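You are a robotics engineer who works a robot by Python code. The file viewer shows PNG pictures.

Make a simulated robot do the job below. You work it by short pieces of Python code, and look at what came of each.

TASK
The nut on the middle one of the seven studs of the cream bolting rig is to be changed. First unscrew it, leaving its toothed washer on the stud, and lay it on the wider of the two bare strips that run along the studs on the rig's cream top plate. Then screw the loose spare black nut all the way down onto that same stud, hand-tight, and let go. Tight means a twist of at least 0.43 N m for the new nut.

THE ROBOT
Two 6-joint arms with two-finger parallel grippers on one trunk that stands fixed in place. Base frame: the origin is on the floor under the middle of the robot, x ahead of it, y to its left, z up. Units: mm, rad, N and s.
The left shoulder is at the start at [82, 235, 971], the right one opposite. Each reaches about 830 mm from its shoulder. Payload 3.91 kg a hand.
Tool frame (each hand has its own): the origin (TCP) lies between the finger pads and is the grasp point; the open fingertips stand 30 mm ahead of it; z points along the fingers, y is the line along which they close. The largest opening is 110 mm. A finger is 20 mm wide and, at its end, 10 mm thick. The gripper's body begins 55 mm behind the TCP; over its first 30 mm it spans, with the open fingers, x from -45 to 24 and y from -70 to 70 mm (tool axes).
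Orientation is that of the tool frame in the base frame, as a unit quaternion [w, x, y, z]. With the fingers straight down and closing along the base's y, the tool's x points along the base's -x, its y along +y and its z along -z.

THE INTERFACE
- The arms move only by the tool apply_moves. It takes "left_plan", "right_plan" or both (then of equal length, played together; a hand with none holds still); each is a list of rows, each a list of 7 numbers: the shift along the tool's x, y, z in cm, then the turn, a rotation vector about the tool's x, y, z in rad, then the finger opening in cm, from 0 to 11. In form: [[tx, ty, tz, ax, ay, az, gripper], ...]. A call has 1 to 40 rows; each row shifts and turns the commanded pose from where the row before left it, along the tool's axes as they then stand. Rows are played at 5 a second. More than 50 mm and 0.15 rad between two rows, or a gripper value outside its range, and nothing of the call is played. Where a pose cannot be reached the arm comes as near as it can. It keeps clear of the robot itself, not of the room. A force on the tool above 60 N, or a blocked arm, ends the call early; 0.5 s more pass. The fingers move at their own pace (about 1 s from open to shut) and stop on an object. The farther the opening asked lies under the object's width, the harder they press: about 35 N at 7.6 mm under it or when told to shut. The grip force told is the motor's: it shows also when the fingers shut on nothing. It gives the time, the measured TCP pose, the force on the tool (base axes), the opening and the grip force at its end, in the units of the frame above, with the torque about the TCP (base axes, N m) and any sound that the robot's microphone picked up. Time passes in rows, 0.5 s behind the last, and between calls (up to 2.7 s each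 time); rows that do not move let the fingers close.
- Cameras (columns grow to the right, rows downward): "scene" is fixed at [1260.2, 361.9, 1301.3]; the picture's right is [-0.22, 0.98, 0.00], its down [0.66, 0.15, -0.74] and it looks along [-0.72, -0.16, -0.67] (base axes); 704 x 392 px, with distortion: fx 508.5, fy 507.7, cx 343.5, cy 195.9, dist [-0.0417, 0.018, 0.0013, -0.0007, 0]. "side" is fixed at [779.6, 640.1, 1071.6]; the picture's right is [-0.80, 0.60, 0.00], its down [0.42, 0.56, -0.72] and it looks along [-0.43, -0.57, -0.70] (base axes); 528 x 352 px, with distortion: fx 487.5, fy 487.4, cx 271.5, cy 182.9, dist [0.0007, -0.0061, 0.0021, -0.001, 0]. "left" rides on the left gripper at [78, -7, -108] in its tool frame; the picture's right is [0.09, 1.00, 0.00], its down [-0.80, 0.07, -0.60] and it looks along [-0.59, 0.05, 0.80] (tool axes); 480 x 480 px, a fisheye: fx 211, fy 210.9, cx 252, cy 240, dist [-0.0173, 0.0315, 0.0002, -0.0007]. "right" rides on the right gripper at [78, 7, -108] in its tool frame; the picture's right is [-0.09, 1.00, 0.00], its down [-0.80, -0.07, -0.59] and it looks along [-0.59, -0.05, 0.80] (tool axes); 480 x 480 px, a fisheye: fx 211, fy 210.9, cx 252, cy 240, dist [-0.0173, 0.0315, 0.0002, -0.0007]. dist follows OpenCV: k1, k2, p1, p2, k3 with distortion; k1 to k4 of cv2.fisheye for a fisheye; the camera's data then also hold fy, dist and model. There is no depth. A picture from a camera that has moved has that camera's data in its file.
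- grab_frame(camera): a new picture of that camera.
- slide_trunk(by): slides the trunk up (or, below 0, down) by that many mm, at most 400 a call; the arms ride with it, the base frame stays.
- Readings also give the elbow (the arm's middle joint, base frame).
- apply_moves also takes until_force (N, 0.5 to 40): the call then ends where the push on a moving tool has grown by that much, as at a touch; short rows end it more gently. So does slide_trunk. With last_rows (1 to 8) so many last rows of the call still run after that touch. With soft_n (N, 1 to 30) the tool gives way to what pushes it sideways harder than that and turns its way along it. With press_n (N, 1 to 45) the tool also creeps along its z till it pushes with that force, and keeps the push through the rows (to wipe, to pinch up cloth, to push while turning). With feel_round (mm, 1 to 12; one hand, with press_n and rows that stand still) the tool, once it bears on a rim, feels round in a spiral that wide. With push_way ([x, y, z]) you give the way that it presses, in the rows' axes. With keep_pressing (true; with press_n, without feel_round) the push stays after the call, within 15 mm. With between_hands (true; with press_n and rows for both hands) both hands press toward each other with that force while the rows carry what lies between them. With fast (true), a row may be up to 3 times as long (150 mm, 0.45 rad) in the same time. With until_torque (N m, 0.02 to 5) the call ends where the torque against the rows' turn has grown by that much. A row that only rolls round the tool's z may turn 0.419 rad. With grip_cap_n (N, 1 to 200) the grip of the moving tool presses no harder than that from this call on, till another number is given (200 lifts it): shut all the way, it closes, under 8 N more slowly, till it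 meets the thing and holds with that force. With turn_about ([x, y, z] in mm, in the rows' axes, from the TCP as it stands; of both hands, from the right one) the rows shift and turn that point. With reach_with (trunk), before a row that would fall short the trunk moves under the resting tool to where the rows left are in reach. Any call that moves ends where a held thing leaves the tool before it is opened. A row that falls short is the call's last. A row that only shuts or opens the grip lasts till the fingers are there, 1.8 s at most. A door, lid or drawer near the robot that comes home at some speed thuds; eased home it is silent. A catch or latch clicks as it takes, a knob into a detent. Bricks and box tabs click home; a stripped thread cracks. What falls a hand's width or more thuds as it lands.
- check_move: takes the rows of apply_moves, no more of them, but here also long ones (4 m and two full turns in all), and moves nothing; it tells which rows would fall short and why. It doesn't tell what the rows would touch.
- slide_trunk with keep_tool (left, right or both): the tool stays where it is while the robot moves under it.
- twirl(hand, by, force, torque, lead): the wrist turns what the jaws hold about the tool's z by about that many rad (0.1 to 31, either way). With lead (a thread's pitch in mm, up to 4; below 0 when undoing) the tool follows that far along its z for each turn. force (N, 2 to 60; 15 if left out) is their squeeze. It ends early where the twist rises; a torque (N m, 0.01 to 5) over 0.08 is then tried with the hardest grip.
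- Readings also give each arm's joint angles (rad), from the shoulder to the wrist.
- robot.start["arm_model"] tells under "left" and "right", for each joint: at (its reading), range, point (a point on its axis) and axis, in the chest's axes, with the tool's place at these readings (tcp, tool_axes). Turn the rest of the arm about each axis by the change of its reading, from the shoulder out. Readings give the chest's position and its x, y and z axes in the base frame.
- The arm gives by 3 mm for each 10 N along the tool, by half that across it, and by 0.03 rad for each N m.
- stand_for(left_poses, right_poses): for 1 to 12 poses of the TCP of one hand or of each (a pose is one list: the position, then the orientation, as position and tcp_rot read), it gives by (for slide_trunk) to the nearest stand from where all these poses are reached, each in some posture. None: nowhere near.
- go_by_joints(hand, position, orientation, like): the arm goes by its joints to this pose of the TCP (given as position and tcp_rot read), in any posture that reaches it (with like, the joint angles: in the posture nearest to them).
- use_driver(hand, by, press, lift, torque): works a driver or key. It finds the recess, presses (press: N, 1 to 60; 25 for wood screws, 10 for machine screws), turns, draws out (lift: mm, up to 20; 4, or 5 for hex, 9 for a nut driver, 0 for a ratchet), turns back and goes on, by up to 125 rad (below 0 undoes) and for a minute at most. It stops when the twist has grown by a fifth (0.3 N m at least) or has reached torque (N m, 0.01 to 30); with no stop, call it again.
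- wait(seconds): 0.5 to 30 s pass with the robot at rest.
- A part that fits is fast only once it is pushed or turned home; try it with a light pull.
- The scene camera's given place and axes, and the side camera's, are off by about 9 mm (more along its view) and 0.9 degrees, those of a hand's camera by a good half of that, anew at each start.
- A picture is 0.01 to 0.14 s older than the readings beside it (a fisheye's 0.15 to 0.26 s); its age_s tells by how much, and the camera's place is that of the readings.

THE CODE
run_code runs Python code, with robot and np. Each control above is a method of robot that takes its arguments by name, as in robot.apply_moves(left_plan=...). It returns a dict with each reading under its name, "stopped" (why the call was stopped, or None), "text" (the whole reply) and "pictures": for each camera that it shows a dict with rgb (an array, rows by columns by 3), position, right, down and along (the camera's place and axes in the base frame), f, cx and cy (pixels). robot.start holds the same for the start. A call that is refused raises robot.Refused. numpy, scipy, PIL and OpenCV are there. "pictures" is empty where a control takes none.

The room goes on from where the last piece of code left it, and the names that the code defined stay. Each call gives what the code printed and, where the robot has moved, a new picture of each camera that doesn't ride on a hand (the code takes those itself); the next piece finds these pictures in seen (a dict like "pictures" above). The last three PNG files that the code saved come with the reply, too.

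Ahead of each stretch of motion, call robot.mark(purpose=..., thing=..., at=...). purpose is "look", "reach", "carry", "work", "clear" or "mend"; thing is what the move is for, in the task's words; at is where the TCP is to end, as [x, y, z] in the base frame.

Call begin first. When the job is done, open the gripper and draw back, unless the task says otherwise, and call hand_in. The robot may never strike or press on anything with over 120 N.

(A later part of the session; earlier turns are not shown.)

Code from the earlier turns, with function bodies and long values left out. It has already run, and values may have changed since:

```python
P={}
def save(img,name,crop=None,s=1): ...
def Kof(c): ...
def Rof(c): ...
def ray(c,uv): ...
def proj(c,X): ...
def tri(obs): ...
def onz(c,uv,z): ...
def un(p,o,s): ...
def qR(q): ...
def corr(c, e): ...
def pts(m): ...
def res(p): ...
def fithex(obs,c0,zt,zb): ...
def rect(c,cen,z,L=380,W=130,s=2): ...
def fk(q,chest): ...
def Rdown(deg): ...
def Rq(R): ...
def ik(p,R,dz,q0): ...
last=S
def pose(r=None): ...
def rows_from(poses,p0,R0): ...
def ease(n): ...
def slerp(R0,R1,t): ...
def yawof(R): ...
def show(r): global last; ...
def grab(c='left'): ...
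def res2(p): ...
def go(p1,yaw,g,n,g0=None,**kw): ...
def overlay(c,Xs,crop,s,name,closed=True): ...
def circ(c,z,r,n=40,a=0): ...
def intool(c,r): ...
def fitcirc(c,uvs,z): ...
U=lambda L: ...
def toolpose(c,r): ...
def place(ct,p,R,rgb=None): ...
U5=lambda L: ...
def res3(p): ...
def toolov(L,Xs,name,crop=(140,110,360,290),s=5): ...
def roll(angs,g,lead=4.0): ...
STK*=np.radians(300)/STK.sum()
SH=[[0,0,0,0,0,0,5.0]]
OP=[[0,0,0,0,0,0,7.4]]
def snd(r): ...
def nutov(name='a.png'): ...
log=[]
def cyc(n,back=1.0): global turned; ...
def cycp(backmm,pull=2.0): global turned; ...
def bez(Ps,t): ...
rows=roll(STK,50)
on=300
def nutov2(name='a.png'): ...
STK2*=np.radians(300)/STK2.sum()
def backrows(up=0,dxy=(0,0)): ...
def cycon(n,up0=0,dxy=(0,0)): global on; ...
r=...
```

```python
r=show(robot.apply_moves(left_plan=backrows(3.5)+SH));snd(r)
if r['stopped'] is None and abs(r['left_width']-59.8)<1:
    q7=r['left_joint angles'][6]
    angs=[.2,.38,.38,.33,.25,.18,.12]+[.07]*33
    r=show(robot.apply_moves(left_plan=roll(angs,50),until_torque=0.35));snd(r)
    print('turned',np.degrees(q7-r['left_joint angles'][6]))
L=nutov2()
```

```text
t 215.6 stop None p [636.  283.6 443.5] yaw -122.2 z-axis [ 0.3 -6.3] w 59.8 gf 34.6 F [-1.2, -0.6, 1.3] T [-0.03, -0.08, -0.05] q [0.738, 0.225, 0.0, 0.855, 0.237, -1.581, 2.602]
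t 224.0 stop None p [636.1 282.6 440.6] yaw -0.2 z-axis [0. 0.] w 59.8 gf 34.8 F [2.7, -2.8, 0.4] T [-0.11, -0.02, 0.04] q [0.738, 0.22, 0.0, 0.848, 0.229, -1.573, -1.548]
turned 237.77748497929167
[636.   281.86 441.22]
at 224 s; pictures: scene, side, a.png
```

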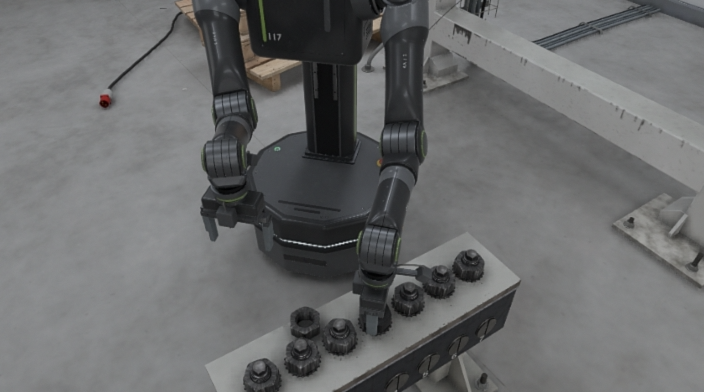

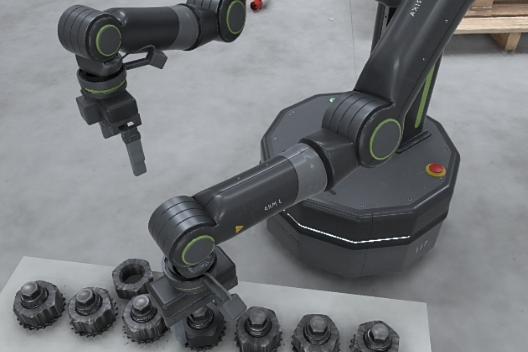

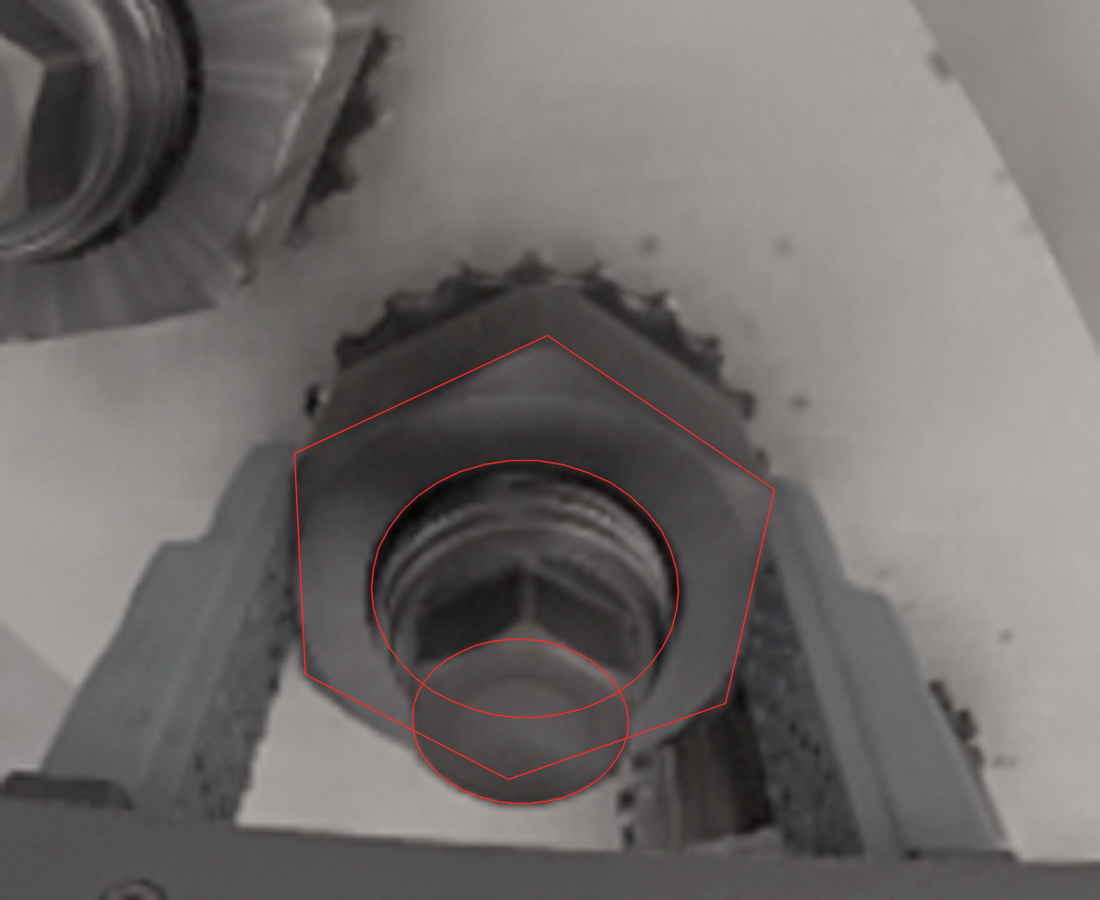

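```python
r=show(robot.apply_moves(left_plan=roll([.07]*19,50),until_torque=0.4));snd(r)
print('turned',np.degrees(q7-r['left_joint angles'][6]))
L=nutov2()
```

```text
t 227.1 stop stopped in row 13 (left hand): the torque grew by the amount asked; the commanded pose is now the measured one p [635.5 284.1 439.6] yaw -48.9 z-axis [-1.2 -2.6] w 59.8 gf 34.5 F [1.3, -0.7, 0.1] T [-0.08, -0.03, -0.5] q [0.74, 0.22, 0.0, 0.841, 0.23, -1.573, -2.403]
    ['stopped in row 13 (left hand): the torque grew by the amount asked; the commanded pose is now the measured one']
turned 286.76537646297703
[635.43 282.77 439.95]
at 227 s; pictures: scene, side, a.png
```

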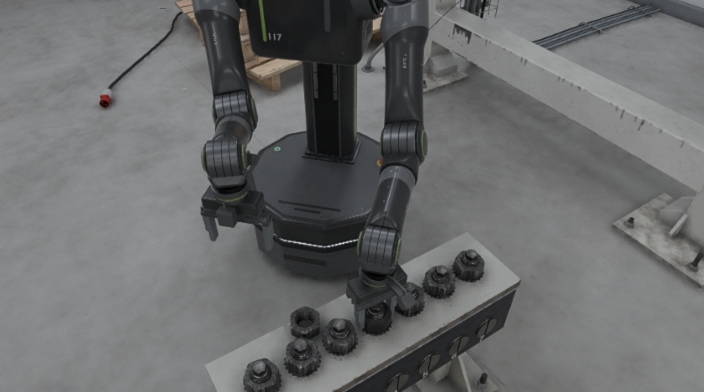

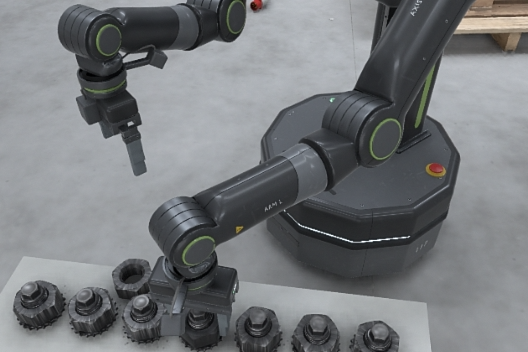

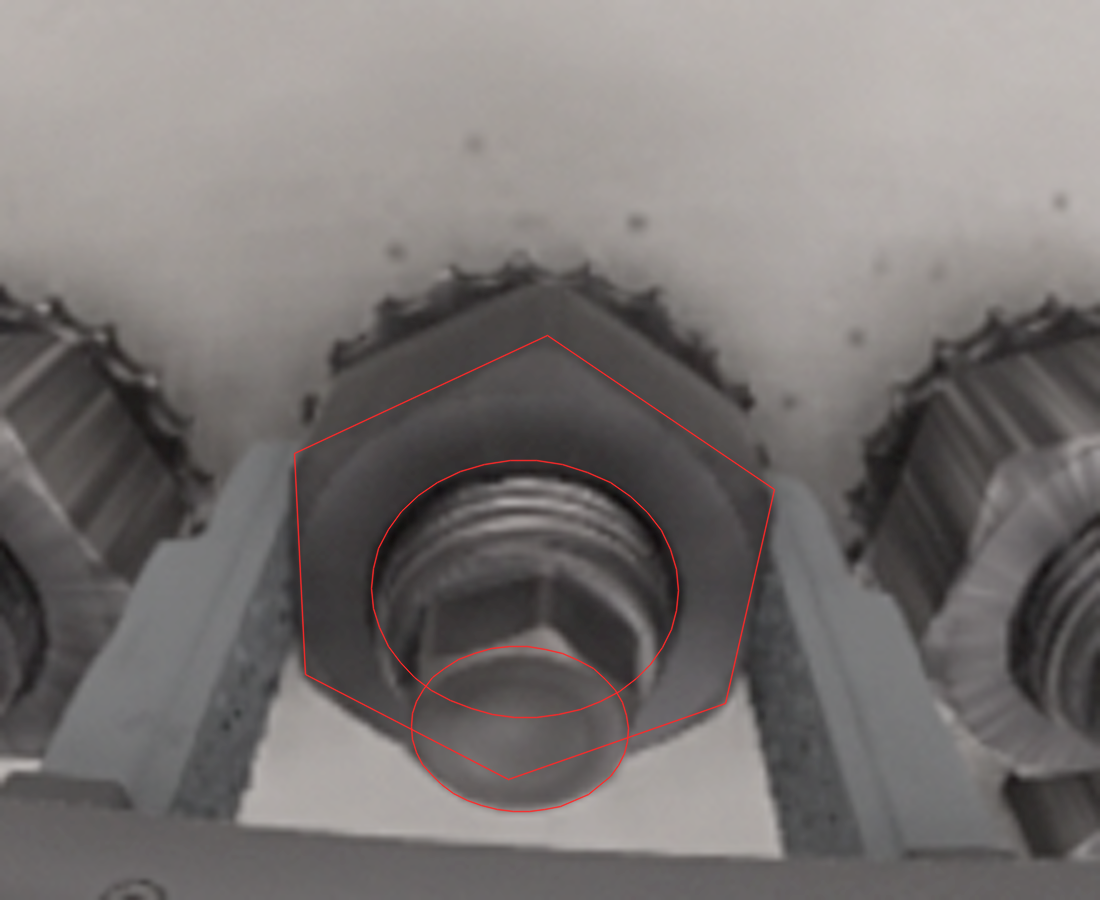

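```python
r=show(robot.apply_moves(left_plan=roll([.02]*4,50)));snd(r)
```

```text
t 228.2 stop None p [635.4 284.1 439.6] yaw -51.6 z-axis [-0.6 -4.4] w 59.8 gf 34.6 F [2.8, -0.9, -0.3] T [-0.11, 0.04, 0.63] q [0.74, 0.22, 0.0, 0.843, 0.23, -1.574, -2.449]
at 228 s; pictures: scene, side
```

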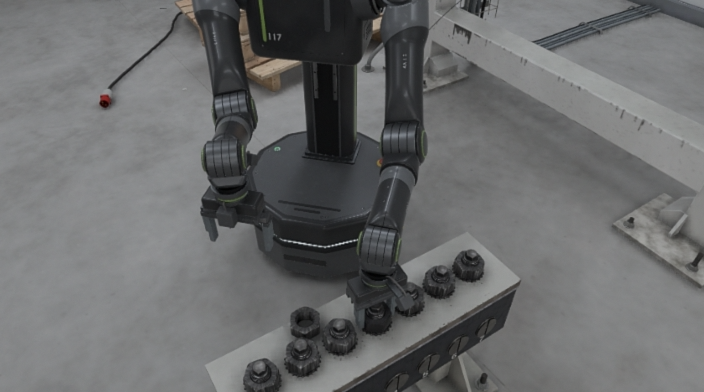

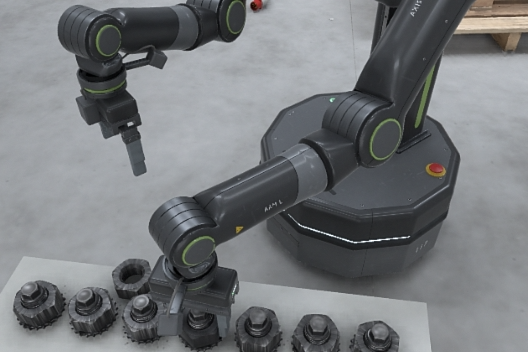

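```python
r=show(robot.apply_moves(left_plan=roll([.02]*3,50)));snd(r)
if r['stopped'] is None and r['left_wrist_torque'][2]<.8:
    r=show(robot.apply_moves(left_plan=roll([.025]*4,50)));snd(r)
L=nutov2()
```

```text
t 229.0 stop None p [635.4 284.1 439.6] yaw -54.8 z-axis [-4.5 -5.6] w 59.8 gf 34.7 F [0.1, -2.1, 0.1] T [0.02, -0.03, 0.72] q [0.742, 0.22, 0.0, 0.84, 0.232, -1.573, -2.506]
t 230.1 stop None p [635.4 284.2 439.5] yaw -60.1 z-axis [-3.9 -1. ] w 59.8 gf 34.8 F [-0.7, -2.2, 0.0] T [-0.03, -0.01, 0.82] q [0.742, 0.22, 0.0, 0.838, 0.232, -1.573, -2.601]
[635.91 282.88 440.27]
at 230 s; pictures: scene, side, a.png
```

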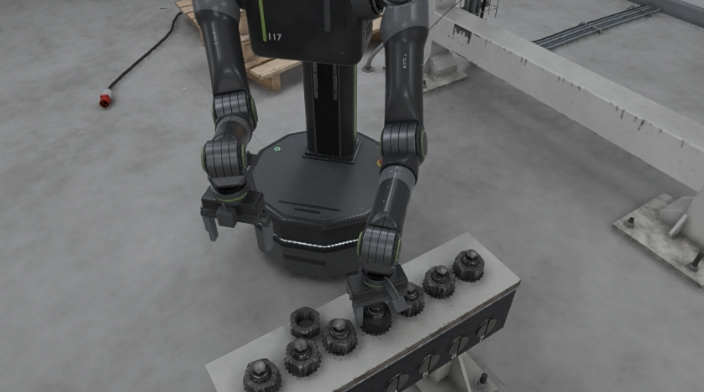

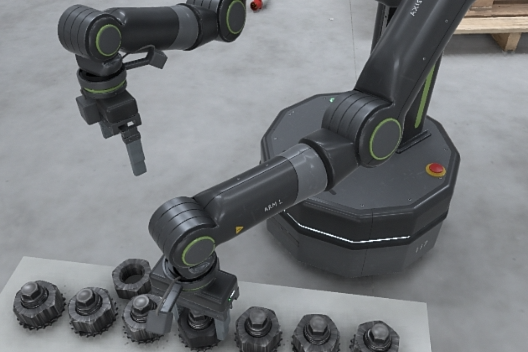

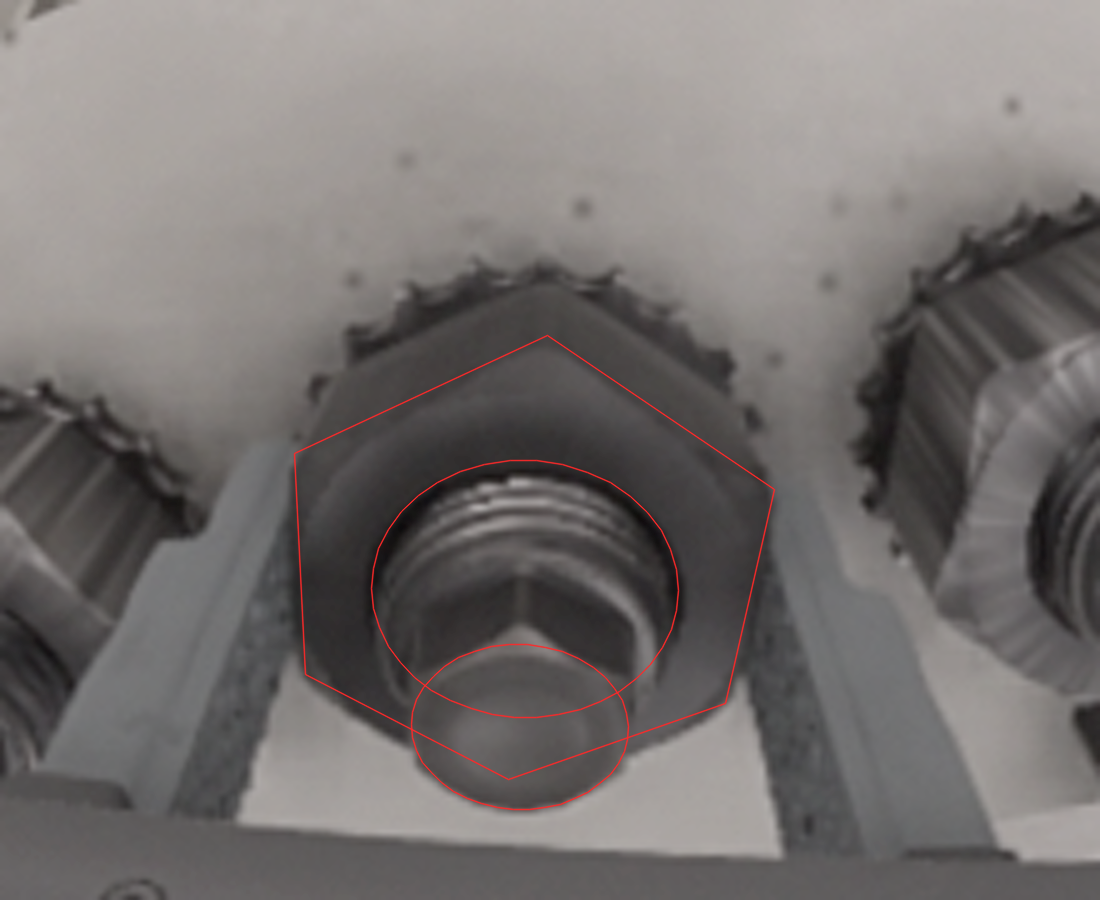

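```python
robot.mark(purpose='clear',thing='new nut on the middle stud',at=[636,283,560])
dz=np.diff(np.r_[0,ease(8)])*12
rows=[[0,0,0,0,0,0,7.1]]+[[0,0,-float(d),0,0,0,7.1 if i<4 else 9.0] for i,d in enumerate(dz)]
print(robot.check_move(left_plan=rows)['text'])
r=show(robot.apply_moves(left_plan=rows));snd(r)
L=grab();save(L['rgb'],'a.png',(60,20,440,310),3.5)
save(np.vstack([P['scene']['rgb'][210:392,190:540],grab('scene')['rgb'][210:392,190:540]]),'b.png',None,3.5)
save(np.vstack([P['side']['rgb'][230:352,0:460],grab('side')['rgb'][230:352,0:460]]),'c.png',None,3)
```

```text
every row is in reach
t 232.7 stop None p [637.1 282.4 560.8] yaw -61.8 z-axis [-1.9 -8.7] w 89.7 gf 0.1 F [0.2, 0.2, 0.0] T [-0.01, -0.01, -0.02] q [0.791, 0.279, 0.0, 1.15, 0.295, -1.93, -2.564]
at 233 s; pictures: scene, side, a.png, b.png, c.png
```

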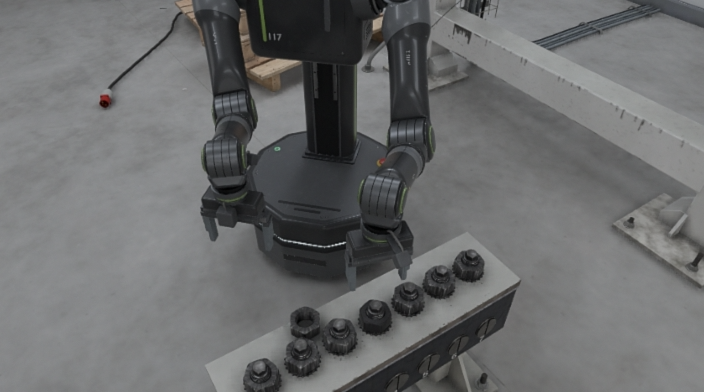

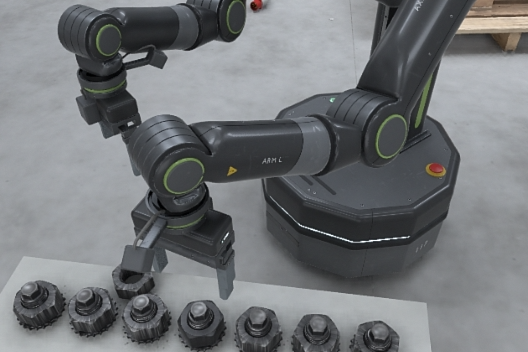

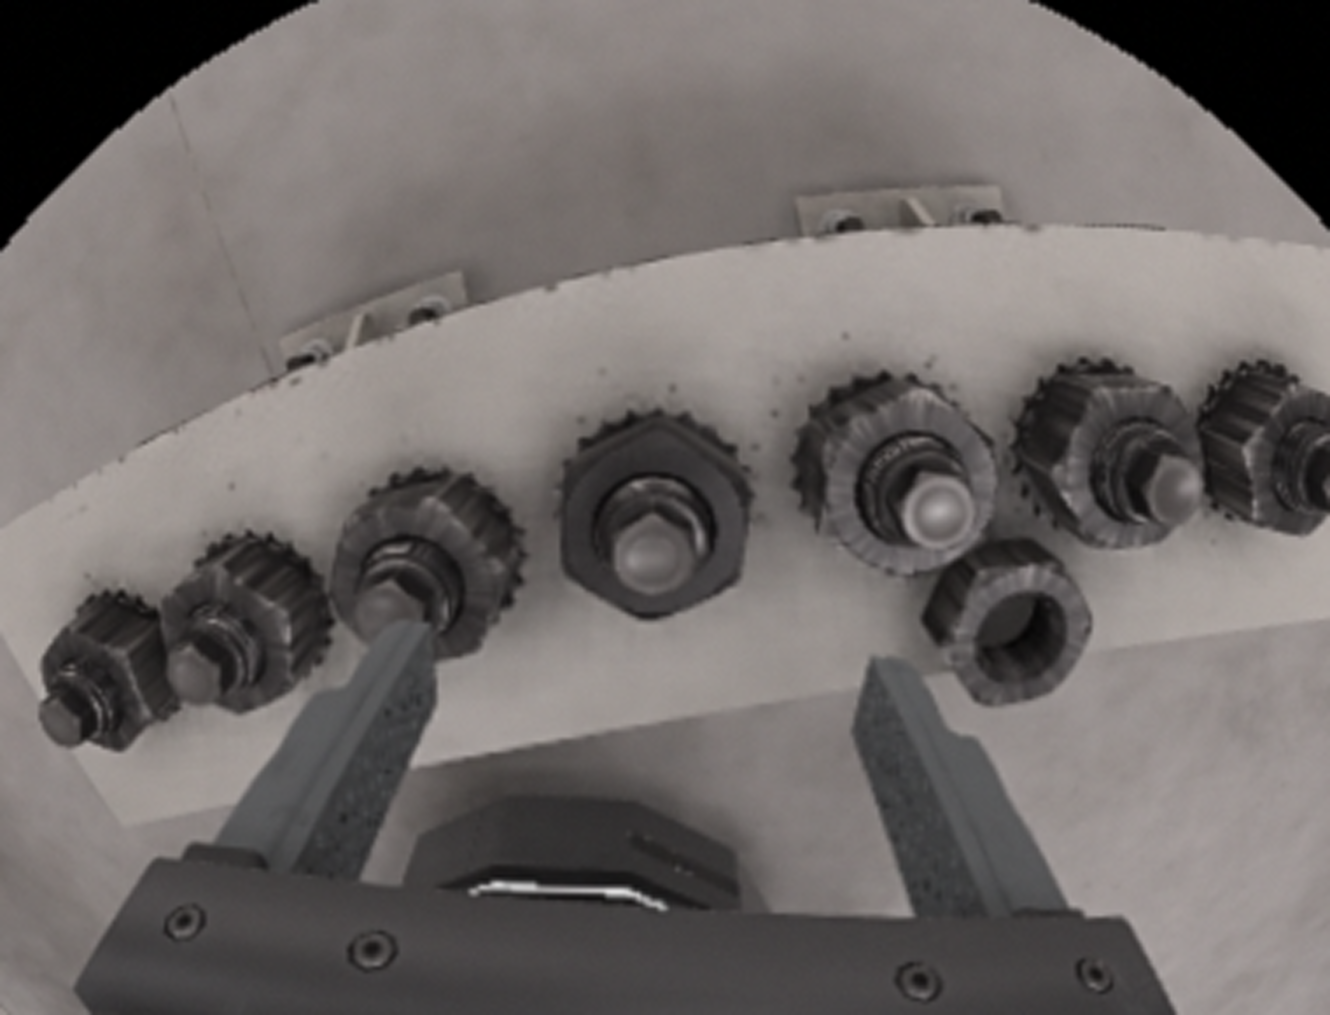

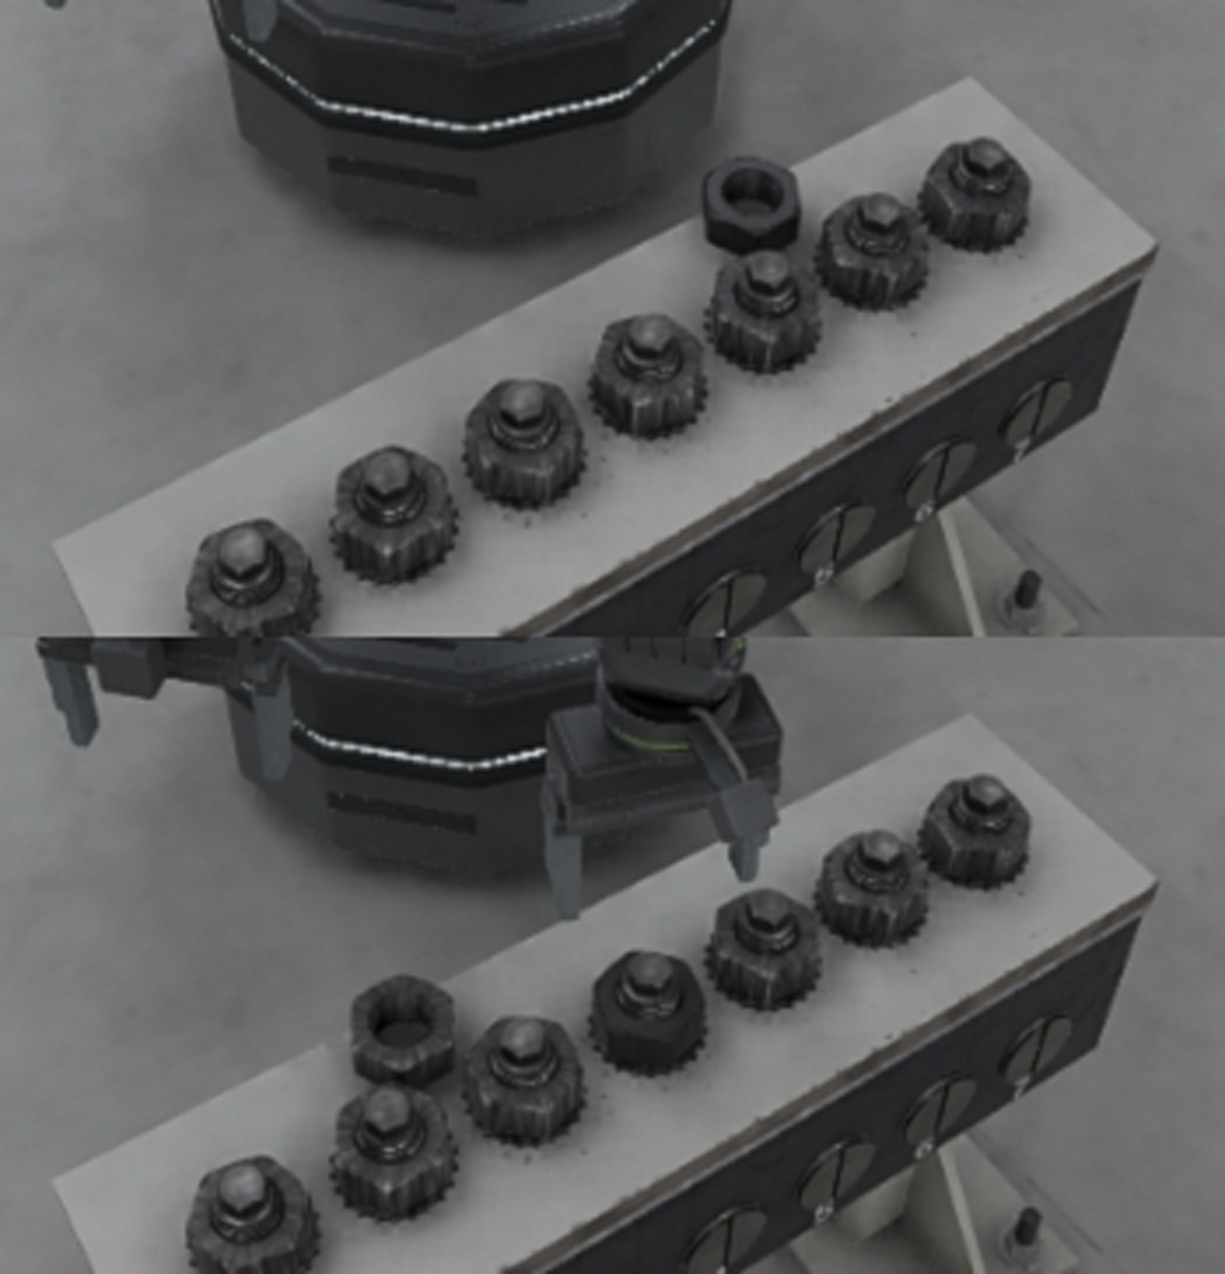

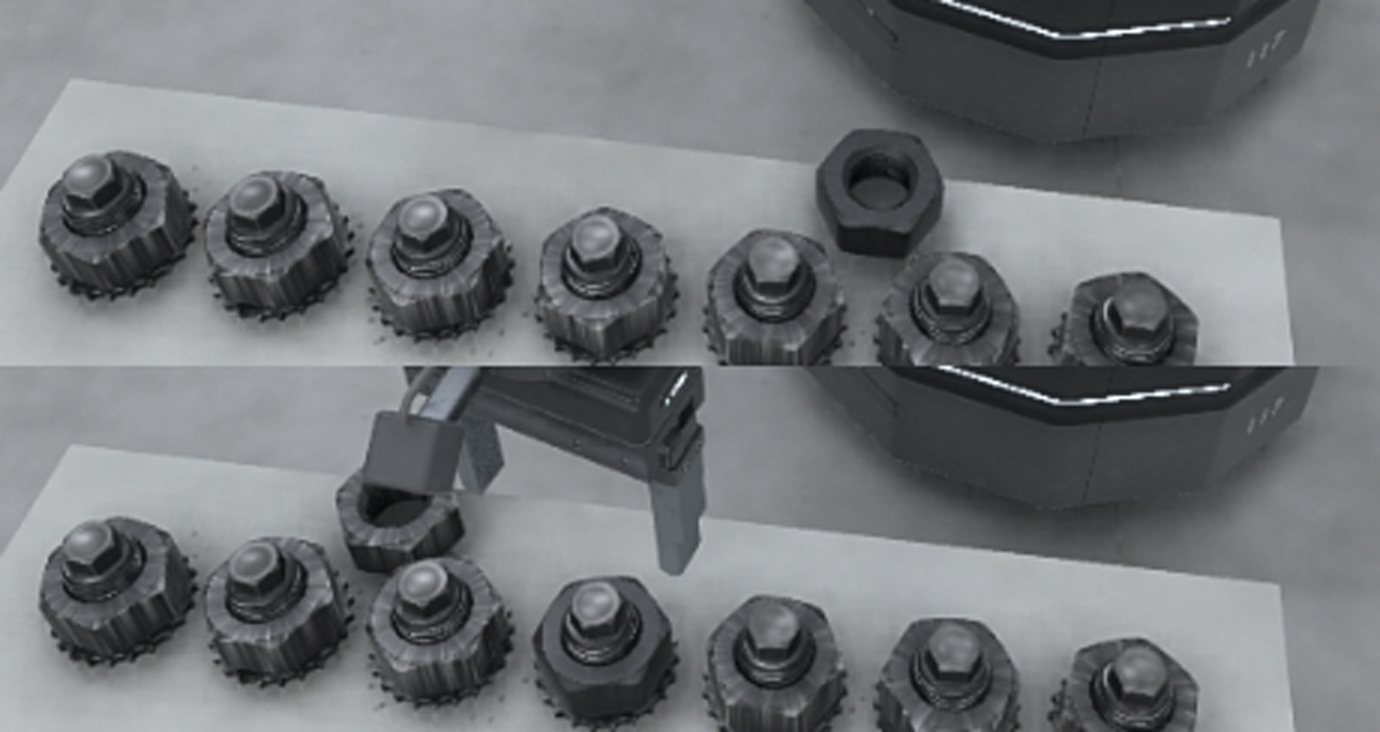

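Request:
hand_in()

```text
Handed in.
```

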